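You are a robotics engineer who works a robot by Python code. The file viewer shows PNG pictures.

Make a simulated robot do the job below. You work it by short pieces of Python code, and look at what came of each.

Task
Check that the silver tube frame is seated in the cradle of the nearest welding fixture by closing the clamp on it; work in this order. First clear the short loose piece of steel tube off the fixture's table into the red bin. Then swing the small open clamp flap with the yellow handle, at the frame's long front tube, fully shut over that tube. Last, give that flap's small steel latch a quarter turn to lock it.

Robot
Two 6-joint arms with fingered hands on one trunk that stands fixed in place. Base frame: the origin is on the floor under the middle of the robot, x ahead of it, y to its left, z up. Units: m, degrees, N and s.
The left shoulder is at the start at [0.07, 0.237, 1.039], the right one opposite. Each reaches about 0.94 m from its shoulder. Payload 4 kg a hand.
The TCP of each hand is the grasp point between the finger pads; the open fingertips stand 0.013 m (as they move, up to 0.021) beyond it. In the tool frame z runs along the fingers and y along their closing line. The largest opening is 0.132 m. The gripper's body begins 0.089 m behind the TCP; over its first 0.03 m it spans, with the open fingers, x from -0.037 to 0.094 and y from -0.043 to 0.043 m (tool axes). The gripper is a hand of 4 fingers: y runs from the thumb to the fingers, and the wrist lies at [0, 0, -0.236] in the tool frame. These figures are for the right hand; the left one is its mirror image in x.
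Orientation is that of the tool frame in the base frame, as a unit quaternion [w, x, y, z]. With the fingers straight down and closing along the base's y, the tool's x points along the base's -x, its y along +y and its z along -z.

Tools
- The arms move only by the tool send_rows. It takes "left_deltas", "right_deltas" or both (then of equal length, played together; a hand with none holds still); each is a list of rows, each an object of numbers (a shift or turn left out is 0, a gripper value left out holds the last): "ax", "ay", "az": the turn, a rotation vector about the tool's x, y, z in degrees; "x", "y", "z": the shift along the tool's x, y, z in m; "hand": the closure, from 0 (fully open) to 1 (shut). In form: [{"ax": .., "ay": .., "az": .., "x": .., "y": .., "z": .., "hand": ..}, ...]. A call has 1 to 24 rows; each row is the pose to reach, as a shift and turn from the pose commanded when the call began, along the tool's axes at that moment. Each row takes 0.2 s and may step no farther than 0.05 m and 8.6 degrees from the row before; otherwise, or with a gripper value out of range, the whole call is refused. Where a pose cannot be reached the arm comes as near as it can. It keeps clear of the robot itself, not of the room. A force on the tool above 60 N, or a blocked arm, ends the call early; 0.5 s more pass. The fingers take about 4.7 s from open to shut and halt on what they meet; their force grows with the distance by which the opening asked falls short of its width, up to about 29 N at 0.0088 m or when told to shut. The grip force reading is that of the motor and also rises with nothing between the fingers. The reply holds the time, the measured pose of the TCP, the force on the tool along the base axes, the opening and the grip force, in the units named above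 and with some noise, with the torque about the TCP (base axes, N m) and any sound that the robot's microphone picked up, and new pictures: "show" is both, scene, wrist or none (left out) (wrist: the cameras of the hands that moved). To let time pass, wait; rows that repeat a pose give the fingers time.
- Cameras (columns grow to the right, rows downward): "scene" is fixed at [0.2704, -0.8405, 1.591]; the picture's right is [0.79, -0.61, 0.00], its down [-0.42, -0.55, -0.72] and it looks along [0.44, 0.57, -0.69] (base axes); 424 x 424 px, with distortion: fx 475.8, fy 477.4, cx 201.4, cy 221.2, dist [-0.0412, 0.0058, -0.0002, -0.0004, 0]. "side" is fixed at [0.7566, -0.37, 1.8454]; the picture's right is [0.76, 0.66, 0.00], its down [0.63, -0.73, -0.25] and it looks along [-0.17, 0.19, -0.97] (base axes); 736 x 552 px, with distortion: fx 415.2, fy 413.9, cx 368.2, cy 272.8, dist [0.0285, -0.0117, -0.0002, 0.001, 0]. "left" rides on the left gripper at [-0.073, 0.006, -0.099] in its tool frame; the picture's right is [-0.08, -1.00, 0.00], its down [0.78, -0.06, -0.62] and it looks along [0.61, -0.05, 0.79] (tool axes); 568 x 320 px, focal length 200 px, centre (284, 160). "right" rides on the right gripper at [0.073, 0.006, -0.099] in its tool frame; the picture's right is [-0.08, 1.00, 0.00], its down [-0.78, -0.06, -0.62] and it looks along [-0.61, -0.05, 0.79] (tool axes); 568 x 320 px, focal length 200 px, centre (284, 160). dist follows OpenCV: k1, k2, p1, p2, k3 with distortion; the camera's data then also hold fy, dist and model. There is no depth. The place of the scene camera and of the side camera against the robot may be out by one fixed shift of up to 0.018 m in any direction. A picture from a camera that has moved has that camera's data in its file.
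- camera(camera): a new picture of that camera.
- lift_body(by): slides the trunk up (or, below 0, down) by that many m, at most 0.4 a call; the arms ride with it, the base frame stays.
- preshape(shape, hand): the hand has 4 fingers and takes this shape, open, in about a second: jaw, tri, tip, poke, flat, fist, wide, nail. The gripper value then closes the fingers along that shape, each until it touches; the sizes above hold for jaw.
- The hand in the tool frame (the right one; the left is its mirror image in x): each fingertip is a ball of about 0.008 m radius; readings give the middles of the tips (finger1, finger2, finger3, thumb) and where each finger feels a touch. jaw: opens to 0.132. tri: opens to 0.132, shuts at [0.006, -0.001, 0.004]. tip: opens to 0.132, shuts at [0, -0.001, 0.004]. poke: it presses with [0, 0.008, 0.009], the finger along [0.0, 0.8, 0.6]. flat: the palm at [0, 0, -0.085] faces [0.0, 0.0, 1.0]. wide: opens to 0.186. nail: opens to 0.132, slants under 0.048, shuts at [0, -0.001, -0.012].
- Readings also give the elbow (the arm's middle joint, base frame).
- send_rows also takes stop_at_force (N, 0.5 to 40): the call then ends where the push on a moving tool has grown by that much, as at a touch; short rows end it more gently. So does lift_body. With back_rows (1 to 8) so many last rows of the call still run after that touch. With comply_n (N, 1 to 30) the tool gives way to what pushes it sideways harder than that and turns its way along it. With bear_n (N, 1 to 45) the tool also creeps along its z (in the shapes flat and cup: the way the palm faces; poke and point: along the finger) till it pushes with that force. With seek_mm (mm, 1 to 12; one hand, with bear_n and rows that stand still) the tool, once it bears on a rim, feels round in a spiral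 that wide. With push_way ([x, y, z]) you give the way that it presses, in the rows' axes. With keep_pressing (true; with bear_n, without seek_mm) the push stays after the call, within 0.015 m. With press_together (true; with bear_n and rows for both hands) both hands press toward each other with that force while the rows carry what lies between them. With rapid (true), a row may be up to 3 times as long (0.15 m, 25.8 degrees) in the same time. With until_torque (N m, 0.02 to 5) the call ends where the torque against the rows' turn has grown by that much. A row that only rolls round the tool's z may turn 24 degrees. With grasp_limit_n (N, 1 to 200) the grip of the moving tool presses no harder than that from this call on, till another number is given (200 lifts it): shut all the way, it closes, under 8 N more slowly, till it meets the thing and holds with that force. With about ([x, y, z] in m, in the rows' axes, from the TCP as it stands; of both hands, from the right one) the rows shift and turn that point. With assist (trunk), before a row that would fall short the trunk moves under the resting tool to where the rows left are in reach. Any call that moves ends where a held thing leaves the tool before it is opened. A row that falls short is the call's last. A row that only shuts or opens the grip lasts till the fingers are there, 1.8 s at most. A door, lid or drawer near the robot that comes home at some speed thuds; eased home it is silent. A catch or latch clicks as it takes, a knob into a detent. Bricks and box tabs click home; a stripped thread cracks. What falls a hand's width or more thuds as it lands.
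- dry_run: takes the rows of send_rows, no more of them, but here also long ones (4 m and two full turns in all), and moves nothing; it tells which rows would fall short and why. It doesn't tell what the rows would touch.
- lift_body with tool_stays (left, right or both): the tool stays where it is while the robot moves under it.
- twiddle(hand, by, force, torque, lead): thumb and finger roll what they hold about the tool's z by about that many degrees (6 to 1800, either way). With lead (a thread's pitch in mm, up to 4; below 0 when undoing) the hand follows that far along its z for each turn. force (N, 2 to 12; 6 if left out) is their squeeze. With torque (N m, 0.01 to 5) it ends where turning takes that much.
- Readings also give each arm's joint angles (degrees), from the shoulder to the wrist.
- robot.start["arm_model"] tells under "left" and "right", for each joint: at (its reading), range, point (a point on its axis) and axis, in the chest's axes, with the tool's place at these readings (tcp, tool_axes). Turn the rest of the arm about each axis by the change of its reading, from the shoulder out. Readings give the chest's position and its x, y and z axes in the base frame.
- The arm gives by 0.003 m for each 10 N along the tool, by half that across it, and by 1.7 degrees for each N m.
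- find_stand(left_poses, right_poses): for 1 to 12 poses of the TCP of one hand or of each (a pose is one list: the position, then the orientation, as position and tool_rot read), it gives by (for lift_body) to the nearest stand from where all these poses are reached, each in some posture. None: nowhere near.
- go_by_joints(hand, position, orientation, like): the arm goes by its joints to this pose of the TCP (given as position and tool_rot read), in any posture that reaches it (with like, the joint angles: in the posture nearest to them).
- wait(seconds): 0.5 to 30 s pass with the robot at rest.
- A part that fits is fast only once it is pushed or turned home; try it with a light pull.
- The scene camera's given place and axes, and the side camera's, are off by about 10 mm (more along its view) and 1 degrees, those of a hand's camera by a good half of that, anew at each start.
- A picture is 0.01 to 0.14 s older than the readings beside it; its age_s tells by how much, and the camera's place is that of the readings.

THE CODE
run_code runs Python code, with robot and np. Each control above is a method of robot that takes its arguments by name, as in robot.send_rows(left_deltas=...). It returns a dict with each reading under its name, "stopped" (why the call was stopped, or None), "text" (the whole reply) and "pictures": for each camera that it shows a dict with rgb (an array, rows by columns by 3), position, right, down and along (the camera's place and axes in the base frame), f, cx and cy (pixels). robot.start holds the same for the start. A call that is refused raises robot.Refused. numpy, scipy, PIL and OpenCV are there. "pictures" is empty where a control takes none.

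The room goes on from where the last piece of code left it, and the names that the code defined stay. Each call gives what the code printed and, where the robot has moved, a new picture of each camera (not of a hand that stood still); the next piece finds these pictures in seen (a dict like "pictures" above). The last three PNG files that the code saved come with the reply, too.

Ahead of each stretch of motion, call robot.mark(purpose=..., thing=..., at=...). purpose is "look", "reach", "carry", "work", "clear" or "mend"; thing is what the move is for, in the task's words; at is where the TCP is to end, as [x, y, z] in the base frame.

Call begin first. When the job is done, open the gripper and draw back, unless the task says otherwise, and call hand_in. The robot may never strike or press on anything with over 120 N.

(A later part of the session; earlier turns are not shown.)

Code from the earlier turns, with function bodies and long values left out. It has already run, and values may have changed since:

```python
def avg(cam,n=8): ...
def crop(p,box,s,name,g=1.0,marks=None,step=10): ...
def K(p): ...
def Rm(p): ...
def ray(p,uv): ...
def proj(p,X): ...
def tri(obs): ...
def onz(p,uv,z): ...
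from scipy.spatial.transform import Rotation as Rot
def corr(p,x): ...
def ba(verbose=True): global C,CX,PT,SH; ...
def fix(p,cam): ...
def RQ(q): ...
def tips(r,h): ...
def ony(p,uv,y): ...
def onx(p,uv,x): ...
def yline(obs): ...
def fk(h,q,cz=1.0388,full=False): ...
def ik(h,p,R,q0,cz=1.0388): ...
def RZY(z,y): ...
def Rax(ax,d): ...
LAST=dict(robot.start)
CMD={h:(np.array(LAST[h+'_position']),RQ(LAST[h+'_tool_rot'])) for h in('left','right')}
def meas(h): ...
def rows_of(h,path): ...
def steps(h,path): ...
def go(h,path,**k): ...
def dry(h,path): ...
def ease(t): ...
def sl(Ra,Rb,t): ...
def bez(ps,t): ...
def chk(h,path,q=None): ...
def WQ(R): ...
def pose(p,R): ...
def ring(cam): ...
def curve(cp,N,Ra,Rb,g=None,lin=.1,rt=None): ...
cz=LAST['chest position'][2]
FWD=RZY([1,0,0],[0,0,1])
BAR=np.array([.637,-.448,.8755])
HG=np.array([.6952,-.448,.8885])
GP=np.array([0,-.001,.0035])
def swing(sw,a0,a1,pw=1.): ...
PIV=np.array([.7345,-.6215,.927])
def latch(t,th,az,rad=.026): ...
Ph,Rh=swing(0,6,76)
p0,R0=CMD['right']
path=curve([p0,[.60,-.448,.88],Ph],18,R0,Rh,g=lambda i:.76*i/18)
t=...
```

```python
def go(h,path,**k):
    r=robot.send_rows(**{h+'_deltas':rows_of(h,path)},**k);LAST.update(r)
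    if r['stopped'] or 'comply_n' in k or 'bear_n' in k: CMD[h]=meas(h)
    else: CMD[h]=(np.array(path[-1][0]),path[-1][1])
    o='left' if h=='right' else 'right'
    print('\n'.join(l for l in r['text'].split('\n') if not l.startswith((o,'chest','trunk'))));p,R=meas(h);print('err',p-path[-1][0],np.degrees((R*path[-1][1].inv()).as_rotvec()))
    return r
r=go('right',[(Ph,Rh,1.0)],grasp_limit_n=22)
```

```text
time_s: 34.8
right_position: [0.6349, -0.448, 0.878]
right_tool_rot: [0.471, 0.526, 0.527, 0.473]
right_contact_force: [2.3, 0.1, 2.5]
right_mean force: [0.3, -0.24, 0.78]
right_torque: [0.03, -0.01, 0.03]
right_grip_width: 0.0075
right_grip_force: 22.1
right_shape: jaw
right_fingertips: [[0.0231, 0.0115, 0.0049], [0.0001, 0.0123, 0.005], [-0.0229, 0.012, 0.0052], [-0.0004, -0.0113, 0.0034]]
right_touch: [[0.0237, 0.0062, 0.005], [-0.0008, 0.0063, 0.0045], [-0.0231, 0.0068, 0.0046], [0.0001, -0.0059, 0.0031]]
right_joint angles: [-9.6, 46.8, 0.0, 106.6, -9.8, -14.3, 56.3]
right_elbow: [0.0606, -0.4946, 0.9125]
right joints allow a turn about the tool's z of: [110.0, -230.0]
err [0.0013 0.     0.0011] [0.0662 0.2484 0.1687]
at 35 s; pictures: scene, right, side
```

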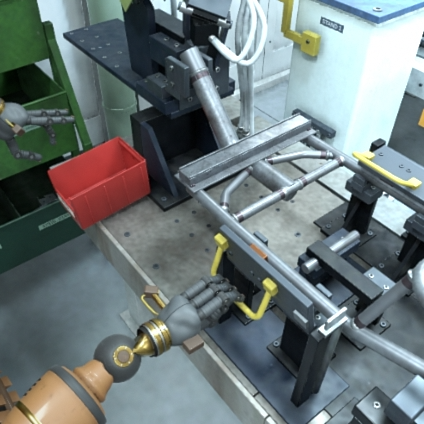

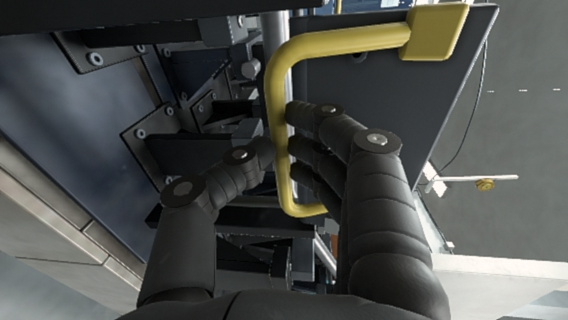

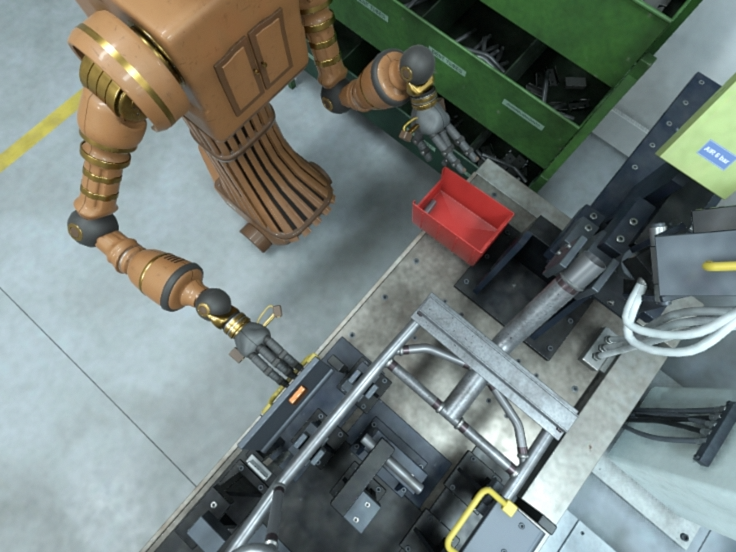

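```python
robot.mark(purpose='work',thing='clamp flap with the yellow handle',at=[float(v) for v in swing(106,6,76)[0]])
sws=[1.5,4.5,8.5,13,18,23,28,33,38,43,47,50]
path=[swing(s_,6,76)+(None,) for s_ in sws]
r=go('right',path)
def flap_pts(sw): return [HG+Rax('y',sw).apply(PT[n]-HG) for n in('fl_pf','fl_pb','fl_mf','fl_mb')]+[HG+Rax('y',sw).apply(BAR+[0,-.05,0]-HG)]
p=fix(avg('scene',4),'scene');crop(p,(190,190,370,360),7,'a.png',.8,proj(p,flap_pts(50)))
p=fix(avg('right',4),'right');crop(p,(150,0,500,280),4,'b.png',.7,proj(p,flap_pts(50)))
```

```text
time_s: 37.7
right_position: [0.6455, -0.4479, 0.9293]
right_tool_rot: [0.307, 0.637, 0.638, 0.305]
right_contact_force: [0.4, 2.1, 3.0]
right_torque: [0.01, 0.04, -0.03]
right_grip_width: 0.008
right_grip_force: 21.9
right_shape: jaw
right_fingertips: [[0.0227, 0.0118, 0.0058], [0.0003, 0.0118, 0.0062], [-0.0221, 0.0131, 0.0061], [-0.0001, -0.0098, 0.0008]]
right_touch: [[0.0226, 0.007, 0.0048], [0.0005, 0.0071, 0.0042], [-0.0235, 0.0073, 0.0037], [-0.0004, -0.0046, 0.0022]]
right_joint angles: [13.1, 51.3, 0.0, 110.1, 42.5, -65.7, 16.9]
right_elbow: [0.1521, -0.5178, 0.9502]
right joints allow a turn about the tool's z of: [150.0, -190.0]
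err [-0.0002  0.0001  0.0016] [-0.1811 -0.3009  0.0034]
at 38 s; pictures: scene, right, side, a.png, b.png
```

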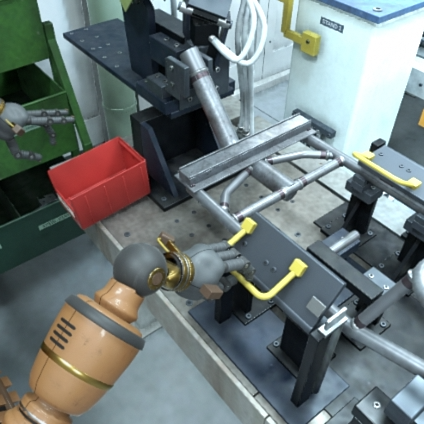

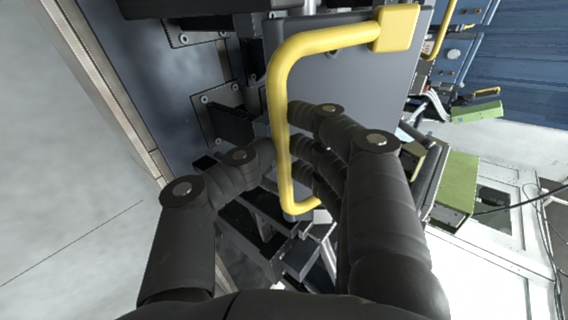

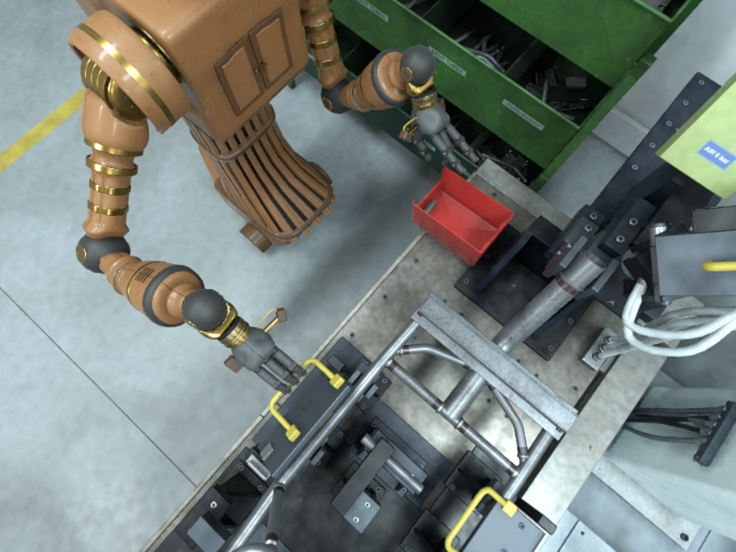

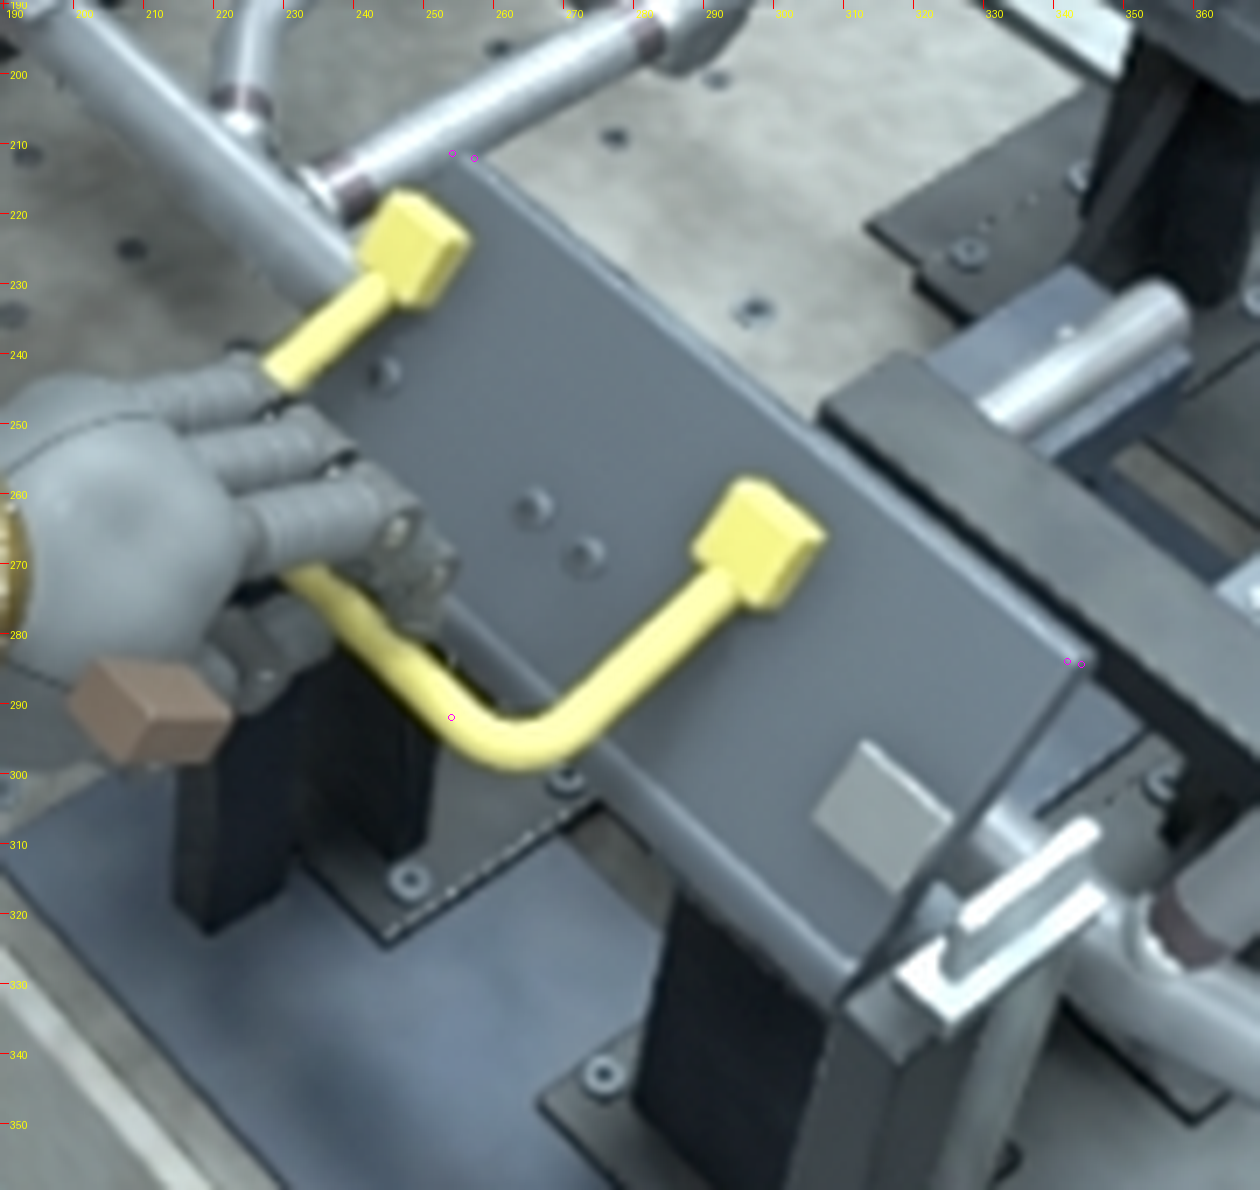

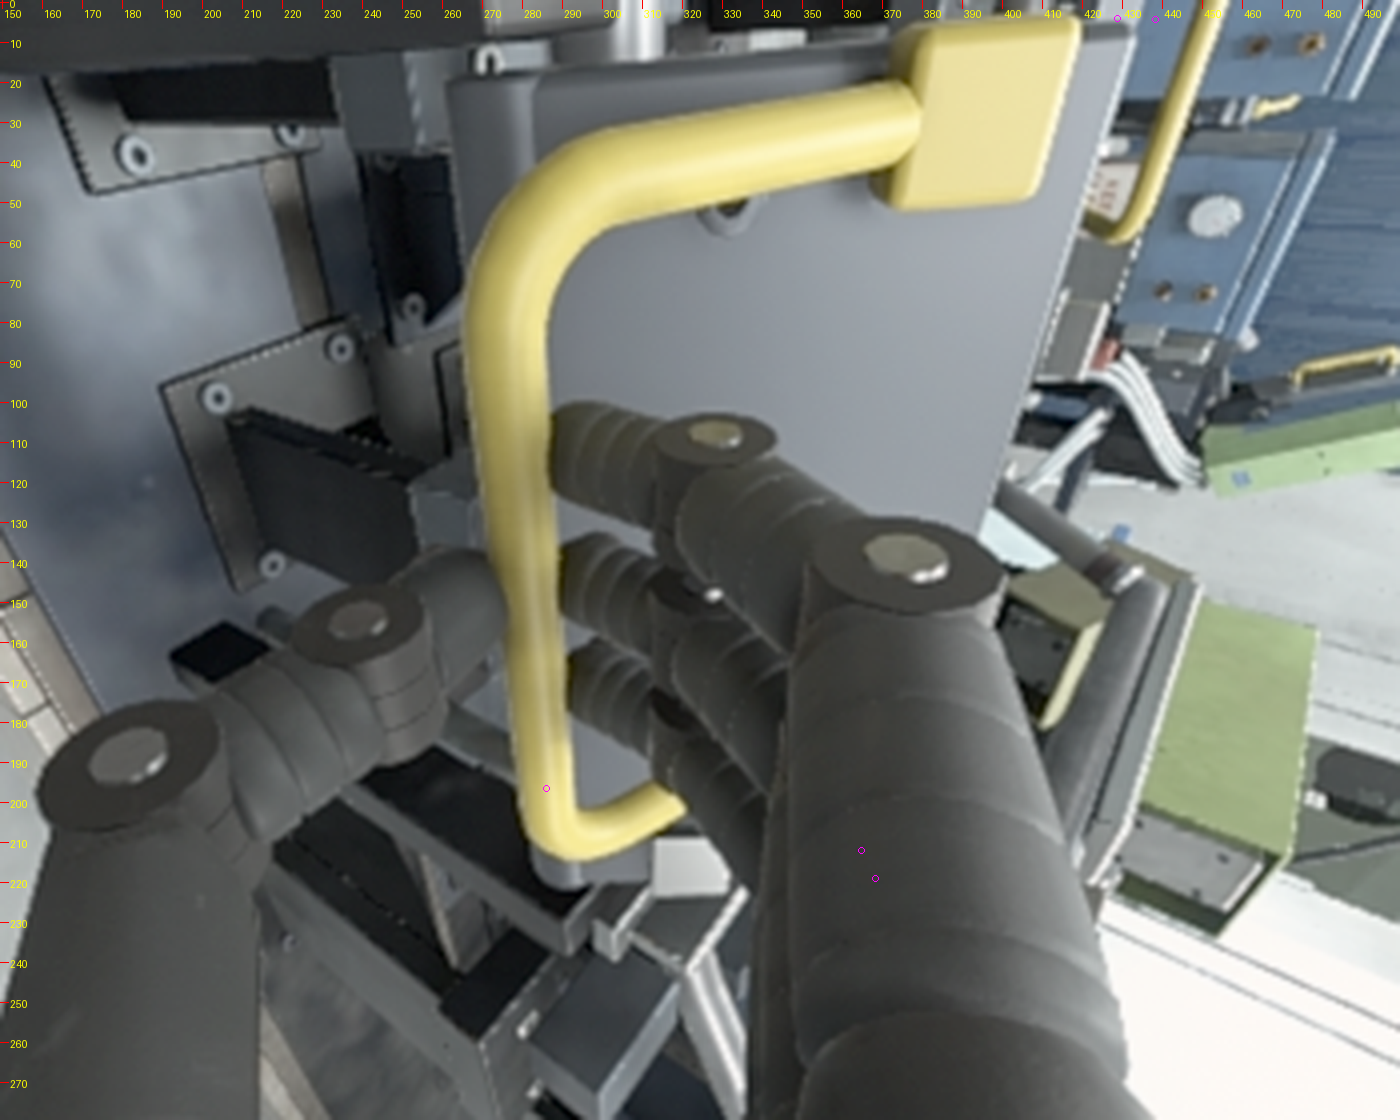

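```python
def swing2(sw):
    a=6+70*50/106+(sw-50)*(78-6-70*50/106)/56
    R=Rax('y',a)*FWD;return HG+Rax('y',sw).apply(BAR-HG)-R.apply(GP),R
sws=[54,58,62,66,70,74,78,82,86,90,93.5,96.5,99,101,102.5,104,105.3,106.5,107.7,109,110,111]
path=[swing2(s_)+(None,) for s_ in sws]
t=robot.dry_run(right_deltas=rows_of('right',path))['text'];print(t)
if 'fall short' not in t:
    r=go('right',path,stop_at_force=10)
    p=fix(avg('scene',6),'scene');crop(p,(200,190,380,360),7,'a.png',.8,proj(p,flap_pts(106)))
    p=fix(avg('right',6),'right');crop(p,(150,0,500,280),4,'b.png',.7,proj(p,flap_pts(106)))
    p=fix(avg('side',6),'side');crop(p,(220,340,400,520),7,'c.png',.7,proj(p,flap_pts(106)))
```

```text
every row is in reach
right fingertips at the last pose, as now bent (base frame): [[0.717, -0.425, 0.947], [0.717, -0.448, 0.947], [0.718, -0.471, 0.947], [0.695, -0.448, 0.949]]
time_s: 42.2
right_position: [0.6974, -0.4483, 0.9435]
right_tool_rot: [0.06, 0.706, 0.703, 0.063]
right_contact_force: [-5.4, 0.4, -9.3]
right_torque: [0.02, -0.07, -0.03]
right_grip_width: 0.004
right_grip_force: 22.3
right_shape: jaw
right_fingertips: [[0.0231, 0.0058, 0.0032], [-0.0002, 0.0059, 0.0037], [-0.0227, 0.0052, 0.0032], [0.0007, -0.0096, 0.0031]]
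right_touch: [[0.023, 0.0025, -0.0018], [-0.0003, 0.0026, -0.0013], [-0.0236, 0.004, -0.002], [0.0002, -0.0058, -0.0027]]
right_joint angles: [57.6, 23.6, 0.0, 65.6, 17.4, -114.7, -10.3]
right_elbow: [0.366, -0.3796, 1.011]
right joints allow a turn about the tool's z of: [180.0, -160.0]
heard: thud
stopped in row 20 (right hand): the force on the tool changed by as much as was asked; the commanded pose now lies on the row's line, as far along as the tool got
err [-0.007  -0.0003 -0.0076] [ 0.2604 -1.4585 -0.2243]
at 42 s; pictures: scene, right, side, a.png, b.png, c.png
```

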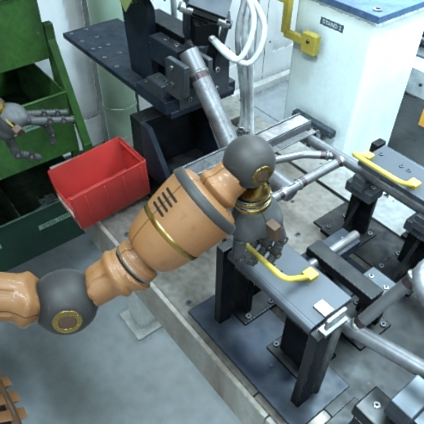

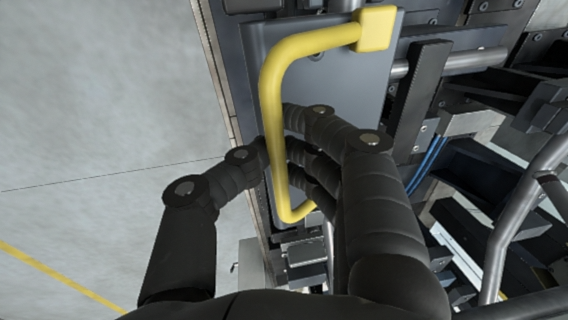

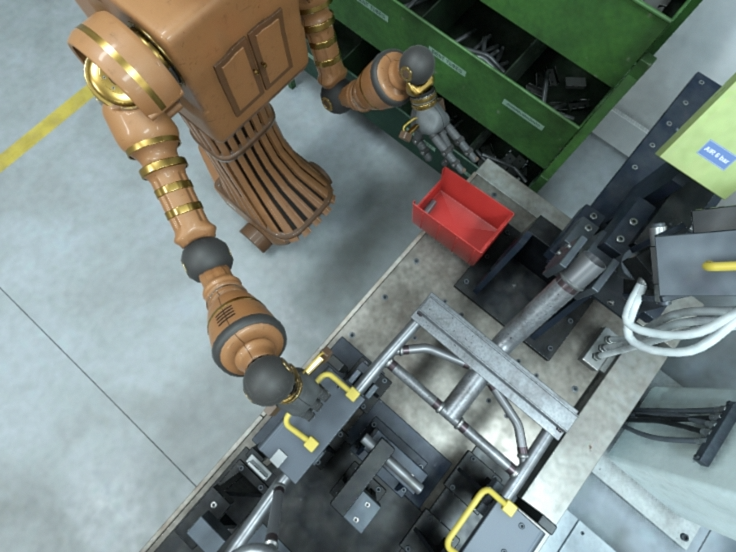

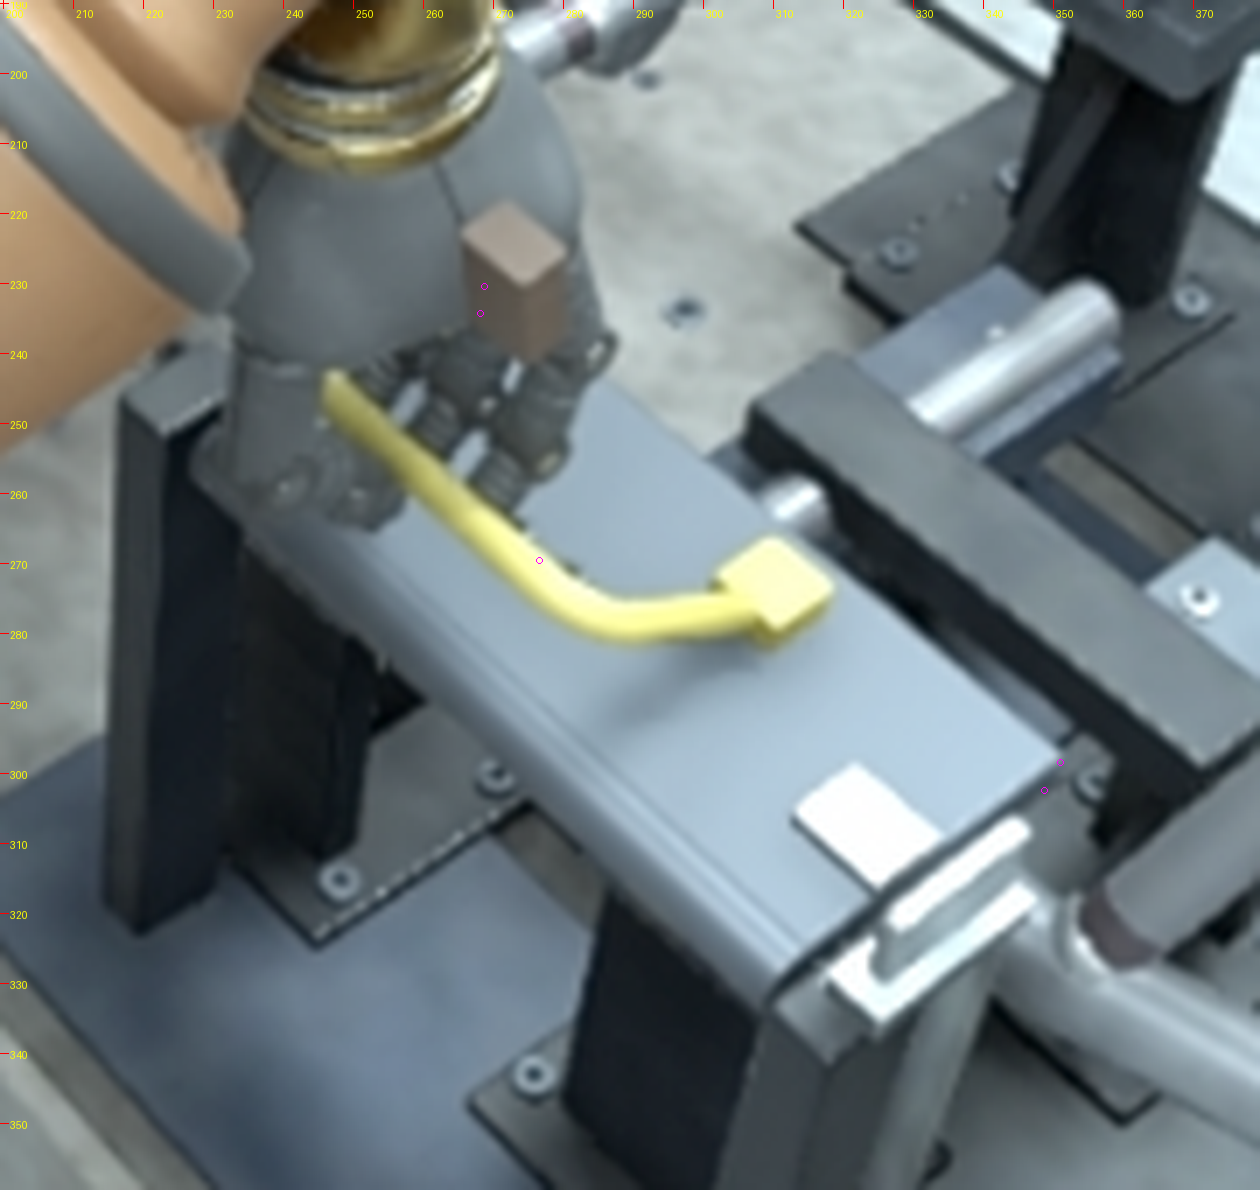

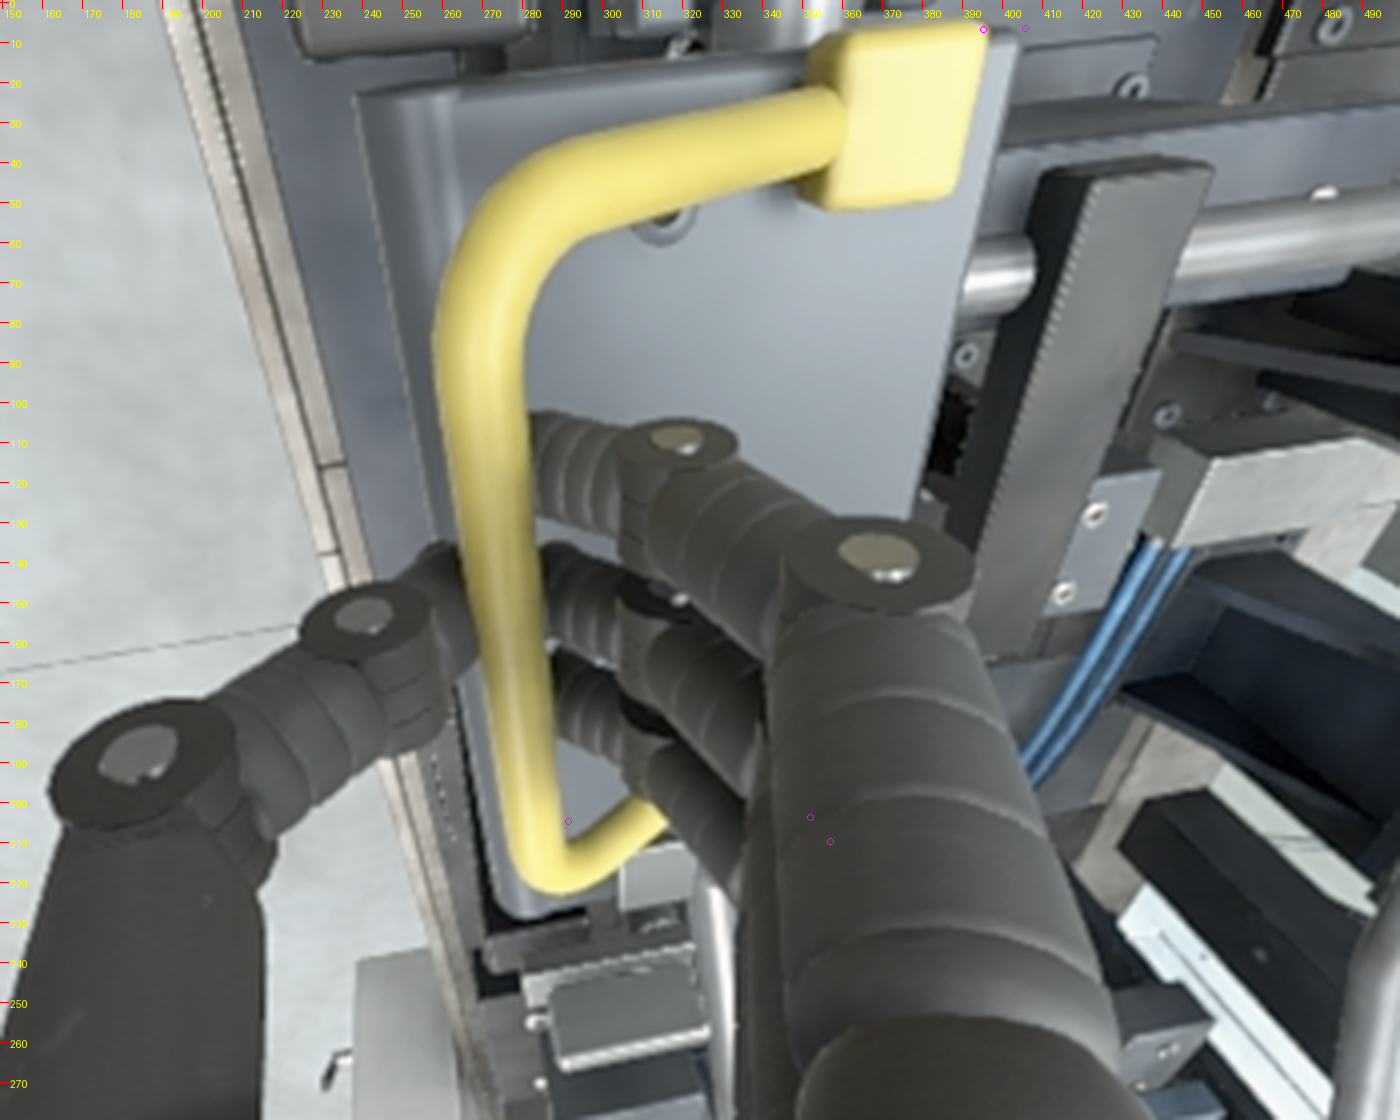

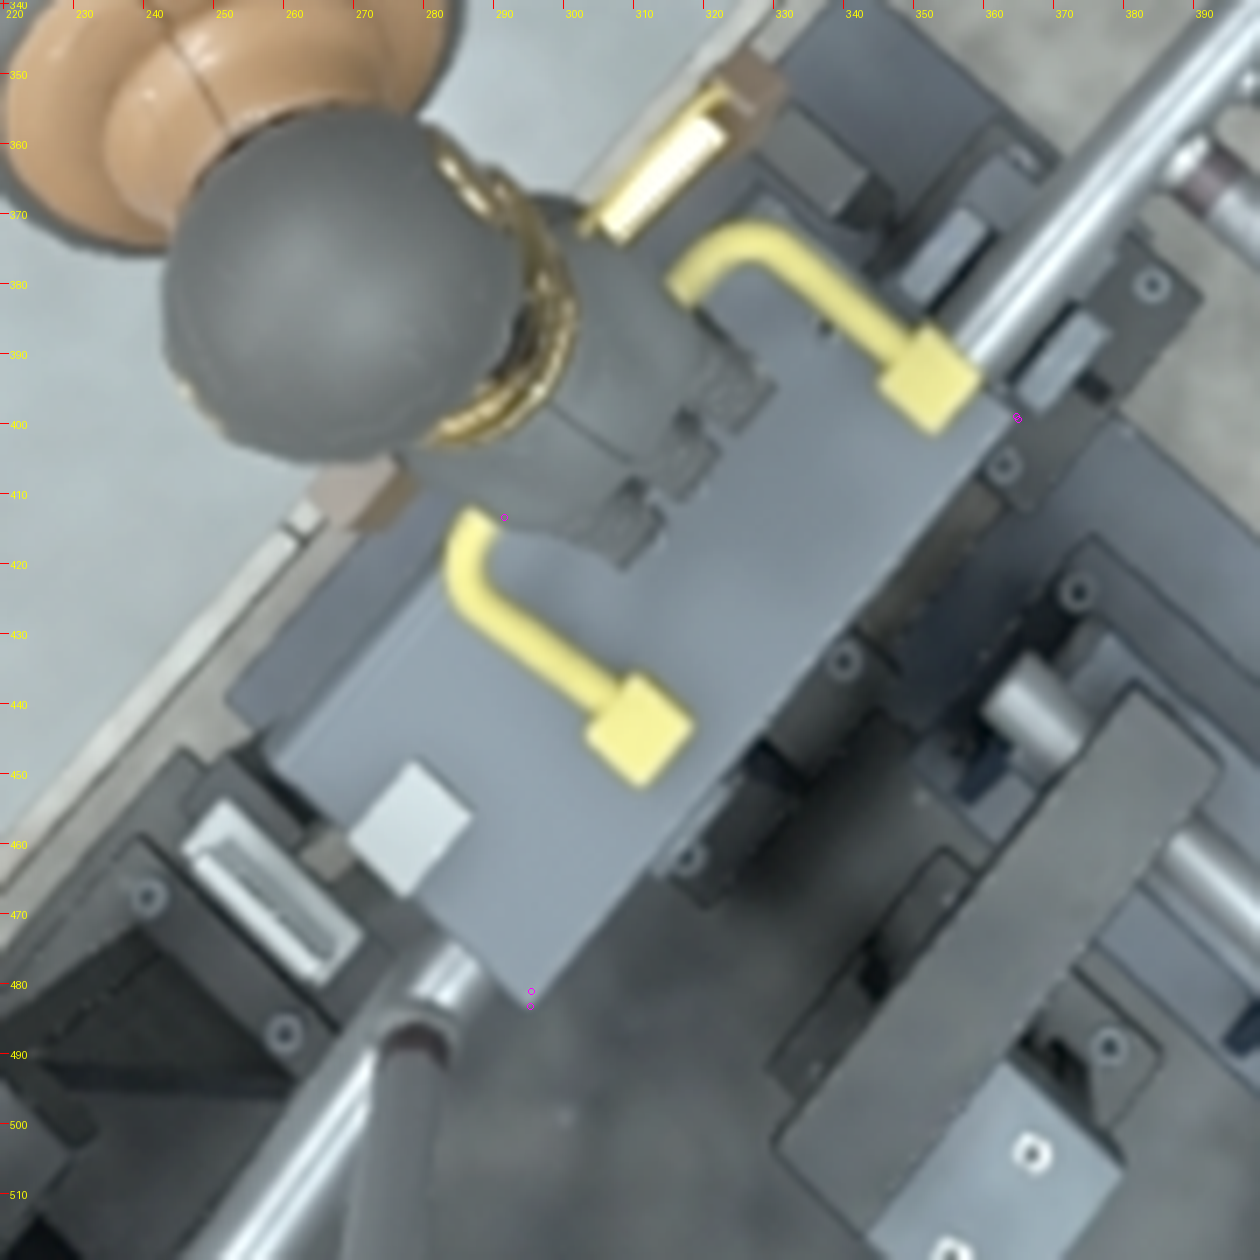

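```python
S5=fix(avg('side'),'side');Sc5=fix(avg('scene'),'scene');R5=fix(avg('right'),'right')
print('post',[ony(Sc5,uv,-.631) for uv in[(331.5,335),(341,328),(326,356),(333.5,356),(317.8,341.5),(313,356)]])
print('strike',tri([(Sc5,(312.7,306.3)),(S5,(278.5,448))]),tri([(Sc5,(321.8,298.5)),(S5,(287,456))]),tri([(Sc5,(325.3,316.8)),(S5,(269.3,459.2))]),tri([(Sc5,(334.5,308.7)),(S5,(277.6,467.8))]))
print('flap corner',tri([(Sc5,(351.5,298)),(S5,(295.2,483.8))]))
print('upright',tri([(Sc5,(357,322)),(S5,(278,487))]),tri([(Sc5,(408,283)),(S5,(272,540))]))
print('main',onx(Sc5,(385,347),.771),onx(Sc5,(423,366),.771),onz(S5,(232,546),.86))
print(robot.dry_run(right_deltas=[dict(x=0)])['text'],tips(LAST,'right'))
crop(Sc5,(290,240,424,424),7,'a.png',.8)
crop(S5,(170,420,330,552),8,'b.png',.8)
crop(R5,(250,195,350,295),12,'c.png',.8,proj(R5,[PT[n] for n in('la_mp','la_mm','la_pm')]))
```

```text
post [array([ 0.7069, -0.631 ,  0.8972]), array([ 0.7316, -0.631 ,  0.8951]), array([ 0.7134, -0.631 ,  0.8223]), array([ 0.7424, -0.631 ,  0.7917]), array([ 0.6689, -0.631 ,  0.9145]), array([ 0.6681, -0.631 ,  0.8701])]
strike (array([ 0.7217, -0.5727,  0.9021]), [0.0001, 0.0001]) (array([ 0.7458, -0.5718,  0.9041]), [0.0, 0.0]) (array([ 0.7225, -0.6009,  0.9018]), [0.0006, 0.0006]) (array([ 0.7466, -0.6005,  0.9044]), [0.0001, 0.0001])
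flap corner (array([ 0.7947, -0.6009,  0.8962]), [0.0001, 0.0001])
upright (array([ 0.7732, -0.6342,  0.8791]), [0.0015, 0.0015]) (array([ 0.8225, -0.6704,  0.9866]), [0.0005, 0.0005])
main [ 0.771  -0.6979  0.8813] [ 0.771  -0.7626  0.9091] [ 0.7767 -0.778   0.86  ]
every row is in reach
right fingertips at the last pose, as now bent (base frame): [[0.704, -0.425, 0.95], [0.705, -0.448, 0.949], [0.704, -0.471, 0.95], [0.689, -0.448, 0.947]] [[ 0.7038 -0.4252  0.9415]
 [ 0.7039 -0.4485  0.9409]
 [ 0.703  -0.471   0.9411]
 [ 0.6885 -0.4475  0.9388]]
at 42 s; pictures: scene, side, a.png, b.png, c.png
```

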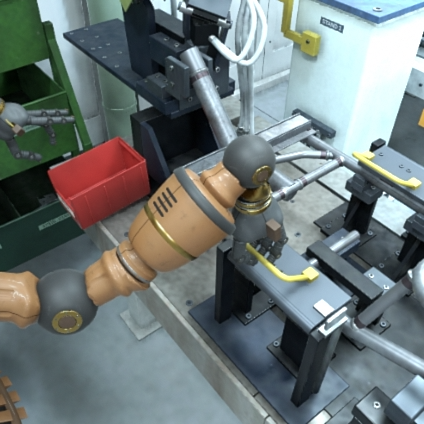

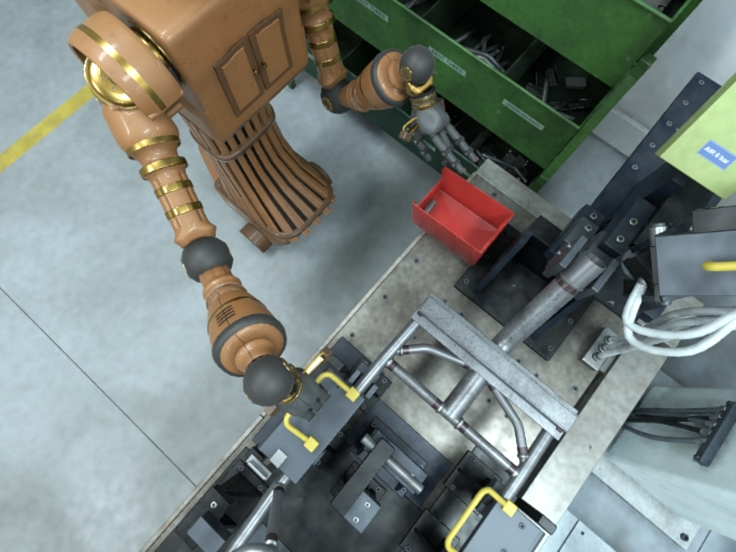

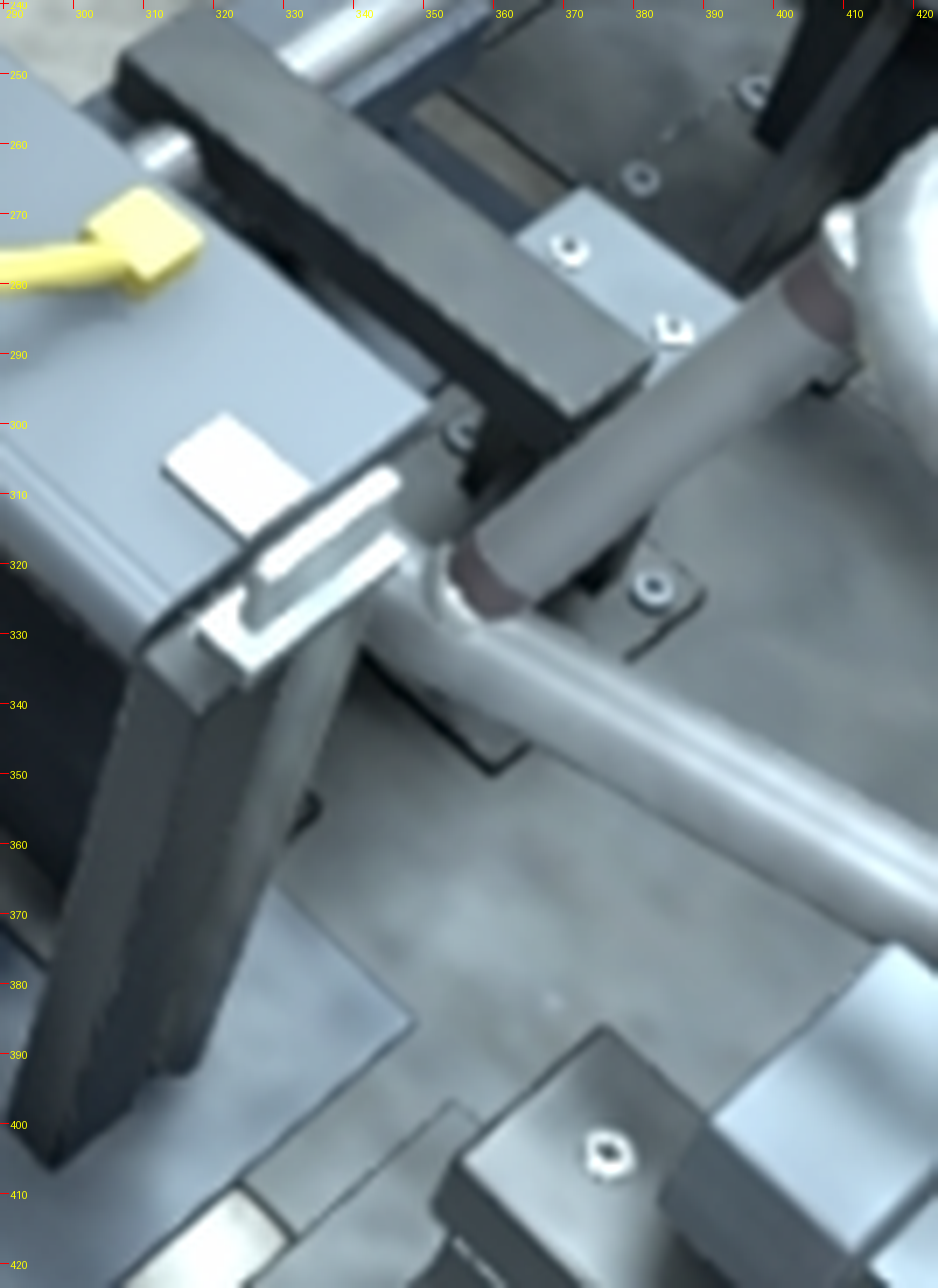

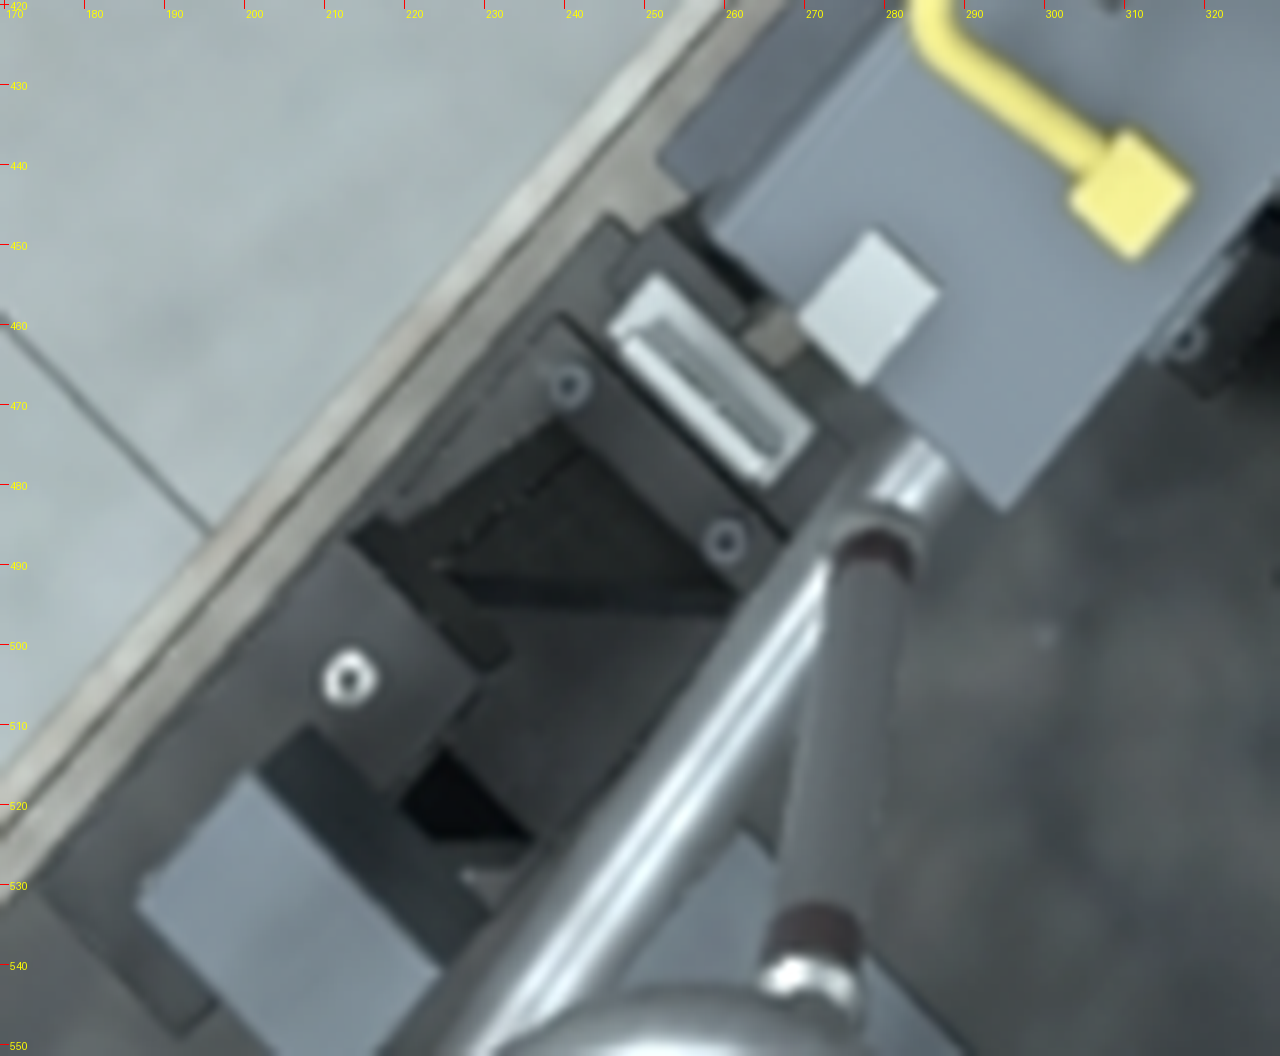

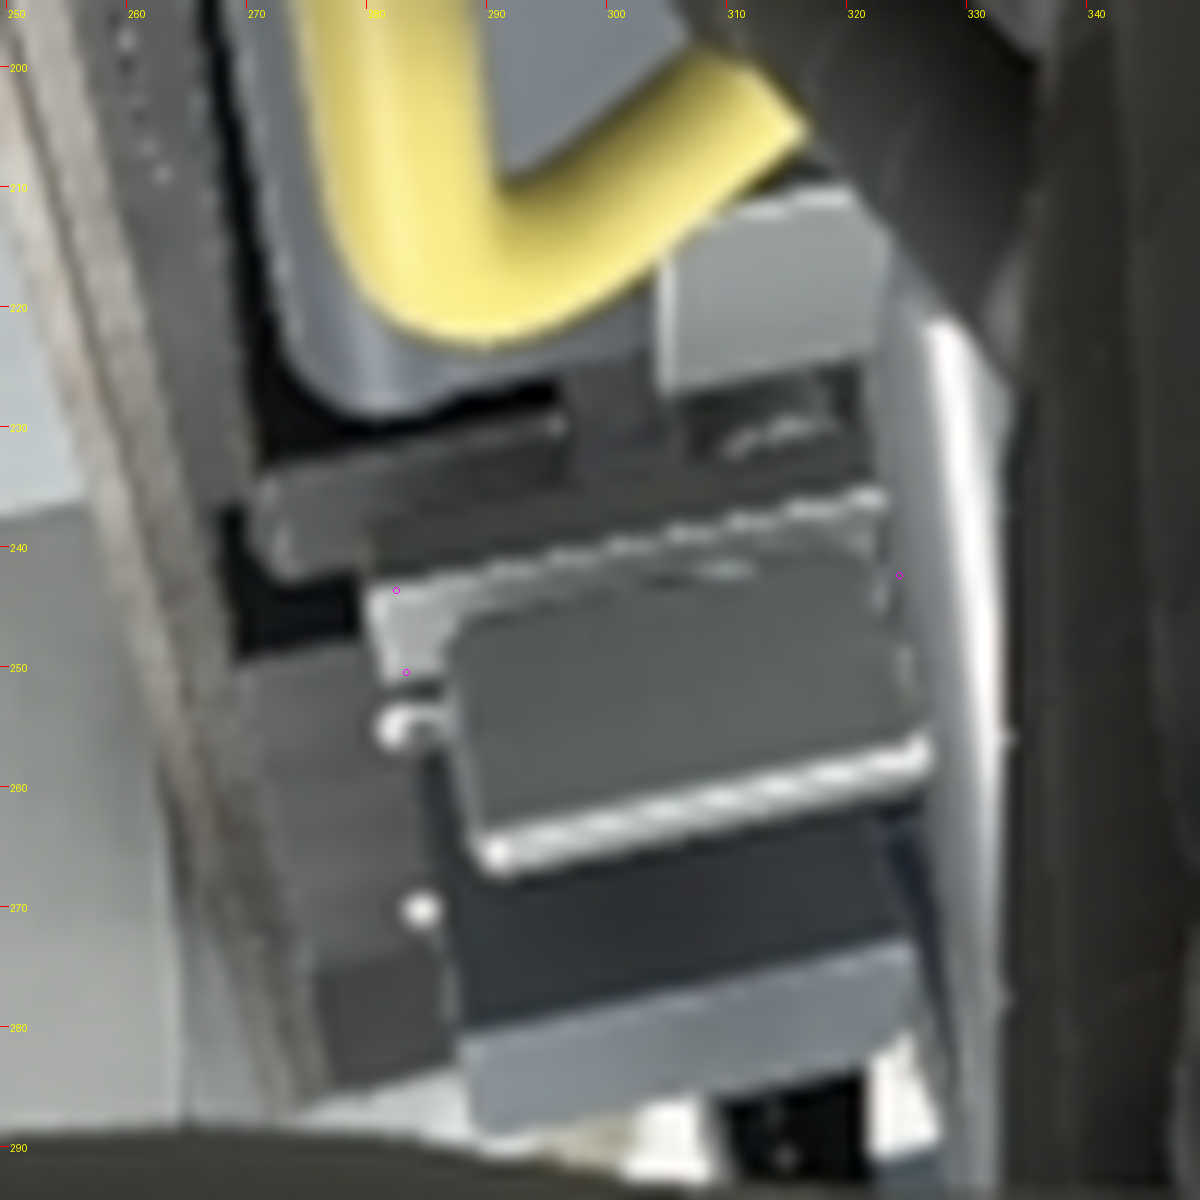

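```python
print('block',tri([(Sc5,(390.5,400)),(S5,(200.5,515.5))]),tri([(Sc5,(416.5,374)),(S5,(224.5,541))]),tri([(Sc5,(376.3,404)),(S5,(213,504.3))]))
print('fin',tri([(Sc5,(327.5,321.3)),(R5,(291,265.5)),(S5,(248,461.5))]),tri([(Sc5,(345,307.5)),(R5,(325.5,257.5)),(S5,(264.5,477))]))
PIV=np.array([.734,-.622,.9275]);TH,AZ=28,198
Pq,Rq=latch(0,TH,AZ)
robot.mark(purpose='clear',thing='yellow handle of the clamp flap',at=[.69,-.46,1.0])
r=robot.preshape(shape='tip',hand='right');LAST.update(r)
print({k:v for k,v in r.items() if k.startswith('right') or k in('stopped','heard')})
CMD['right']=meas('right')
print(robot.dry_run(right_deltas=[dict(x=0)])['text'],tips(LAST,'right'))
Pq0=Pq+np.array([-.016,-.002,.04]);p0,R0=CMD['right']
path=curve([p0,p0+[-.01,0,.07],[.665,-.53,1.035],[.675,-.625,1.03],Pq0],21,R0,Rq,g=lambda i:min(.76,.76*i/19))
chk('right',path);dry('right',path)
for p,R,g in path[1::2]+[(Pq,Rq,0)]: print(p+R.apply([.031,.111,-.01]),p+R.apply([-.031,.111,-.01]),p+R.apply([0,-.076+.066*g,.015]),p+R.apply([.09,0,-.1]))
```

```text
block (array([ 0.6901, -0.7641,  0.899 ]), [0.0001, 0.0001]) (array([ 0.7584, -0.7637,  0.8997]), [0.0007, 0.0007]) (array([ 0.6912, -0.7497,  0.8595]), [0.0003, 0.0003])
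fin (array([ 0.6943, -0.6219,  0.938 ]), [0.0011, 0.0011, 0.0008]) (array([ 0.7381, -0.6213,  0.9376]), [0.0011, 0.0018, 0.0014])
{'stopped': None, 'right_position': [0.6992, -0.4475, 0.9482], 'right_tool_rot': [0.064, 0.704, 0.704, 0.065], 'right_contact_force': [-0.5, 0.4, -0.6], 'right_torque': [0.02, 0.0, 0.0], 'right_grip_width': 0.1317, 'right_grip_force': 0.1, 'right_shape': 'tip', 'right_fingertips': [[0.0228, 0.0943, -0.006], [-0.0002, 0.0704, 0.0073], [-0.0228, 0.0987, -0.0097], [-0.0003, -0.0671, 0.0068]], 'right_joint angles': [58.2, 23.5, 0.0, 65.4, 17.3, -114.6, -10.4], 'right_elbow': [0.3669, -0.3794, 1.0134]}
every row is in reach
right fingertips at the last pose, as now bent (base frame): [[0.79, -0.425, 0.976], [0.768, -0.448, 0.958], [0.794, -0.471, 0.979], [0.632, -0.448, 0.932]] [[ 0.7908 -0.4247  0.9713]
 [ 0.7698 -0.4477  0.9538]
 [ 0.7945 -0.4703  0.9756]
 [ 0.6345 -0.4478  0.9293]]
[ 0.6988 -0.4475  0.9508] [  58.   24.    0.   65.   17. -114.  -10.] 0.0
[ 0.698  -0.4479  0.956 ] [  59.   24.    0.   65.   18. -115.   -7.] 0.0
[ 0.6966 -0.4491  0.9635] [  59.   25.    0.   66.   19. -115.   -4.] 2.5
[ 0.6946 -0.452   0.9728] [  59.   25.    0.   66.   21. -115.   -1.] 5.3
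[ 0.692  -0.4573  0.9829] [  60.   27.    0.   66.   24. -115.    4.] 7.7
[ 0.689  -0.4656  0.9929] [  60.   28.    0.   66.   26. -115.    9.] 9.0
[ 0.6859 -0.4766  1.0018] [  61.   30.    0.   66.   28. -115.   14.] 8.7
[ 0.6829 -0.49    1.0092] [  62.   32.    0.   65.   30. -115.   19.] 6.8
[ 0.6804 -0.5051  1.0148] [  63.   33.    0.   63.   31. -115.   24.] 3.2
[ 0.6783 -0.5213  1.0185] [  64.   35.    0.   62.   33. -115.   28.] 0.0
[ 0.677  -0.538   1.0204] [  64.   37.    0.   60.   34. -113.   33.] 0.0
[ 0.6763 -0.5547  1.0206] [  64.   38.    0.   58.   36. -111.   37.] 0.0
[ 0.6764 -0.5709  1.0189] [  65.   40.    0.   56.   37. -109.   42.] 0.0
[ 0.6773 -0.586   1.0154] [  65.   41.    0.   53.   38. -107.   46.] 0.0
[ 0.6789 -0.5995  1.01  ] [  65.   42.    0.   51.   38. -104.   49.] 0.0
[ 0.6811 -0.6105  1.0029] [  65.   43.    0.   49.   39. -102.   53.] 0.0
[ 0.6836 -0.6183  0.9945] [  65.   43.    0.   47.   40. -100.   56.] 0.0
[ 0.686  -0.6229  0.9862] [ 64.  43.   0.  47.  40. -98.  59.] 0.0
[ 0.688  -0.6249  0.979 ] [ 63.  43.   0.  47.  41. -96.  61.] 0.0
[ 0.6894 -0.6255  0.9739] [ 62.  44.   0.  47.  41. -95.  63.] 0.0
[ 0.69   -0.6256  0.9713] [ 62.  44.   0.  47.  42. -95.  64.] 0.0
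(np.float64(0.016862760193156606), np.float64(6.361577199650648)) right hand would fall short: row 3, 4, 5, 6, 7, 8, 9 (row 3: joint 5 at its end (1 is at the shoulder); short by 0.007 m and 2.0 degrees; another posture of the arm reaches the last pose; with assist the robot looks for a place from which the rows are in reach)
right fingertips at the last pose, as now bent (base frame): [[0.71, -0.722, 0.977], [0.694, -0.694, 0.959], [0.668, -0.725, 0.958], [0.689, -0.558, 0.979]]
[ 0.8066 -0.4227  0.987 ] [ 0.8036 -0.4847  0.9857] [ 0.6313 -0.4441  0.9282] [ 0.6838 -0.3593  1.0562]
[ 0.8049 -0.44    1.0054] [ 0.7954 -0.5011  1.0013] [ 0.6342 -0.4408  0.9458] [ 0.6889 -0.3669  1.0768]
[ 0.7994 -0.4724  1.0269] [ 0.7808 -0.531   1.0188] [ 0.6363 -0.4453  0.9673] [ 0.6947 -0.3872  1.1021]
[ 0.7895 -0.5194  1.0432] [ 0.7608 -0.5729  1.0305] [ 0.6397 -0.4613  0.9858] [ 0.7005 -0.4223  1.1241]
[ 0.7762 -0.574   1.0505] [ 0.7378 -0.6194  1.0332] [ 0.6461 -0.4862  0.9981] [ 0.7064 -0.468   1.1388]
[ 0.7609 -0.6286  1.0484] [ 0.7144 -0.6637  1.0271] [ 0.6554 -0.5165  1.0034] [ 0.7118 -0.5184  1.1452]
[ 0.7455 -0.6768  1.0376] [ 0.6937 -0.7005  1.0133] [ 0.6666 -0.5482  1.0013] [ 0.7165 -0.5672  1.1427]
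[ 0.7327 -0.7127  1.019 ] [ 0.6781 -0.7257  0.9927] [ 0.6784 -0.5755  0.9912] [ 0.7206 -0.6073  1.1314]
[ 0.7237 -0.7317  0.9969] [ 0.6682 -0.736   0.9696] [ 0.6888 -0.5925  0.9758] [ 0.724  -0.6319  1.1149]
[ 0.7182 -0.7373  0.9811] [ 0.6627 -0.7363  0.9535] [ 0.6947 -0.5978  0.9642] [ 0.7256 -0.6417  1.1024]
[ 0.7331 -0.7359  0.9379] [ 0.6777 -0.7338  0.9102] [ 0.7101 -0.5463  0.9291] [ 0.7418 -0.6412  1.0598]
at 43 s; pictures: scene, right, side
```

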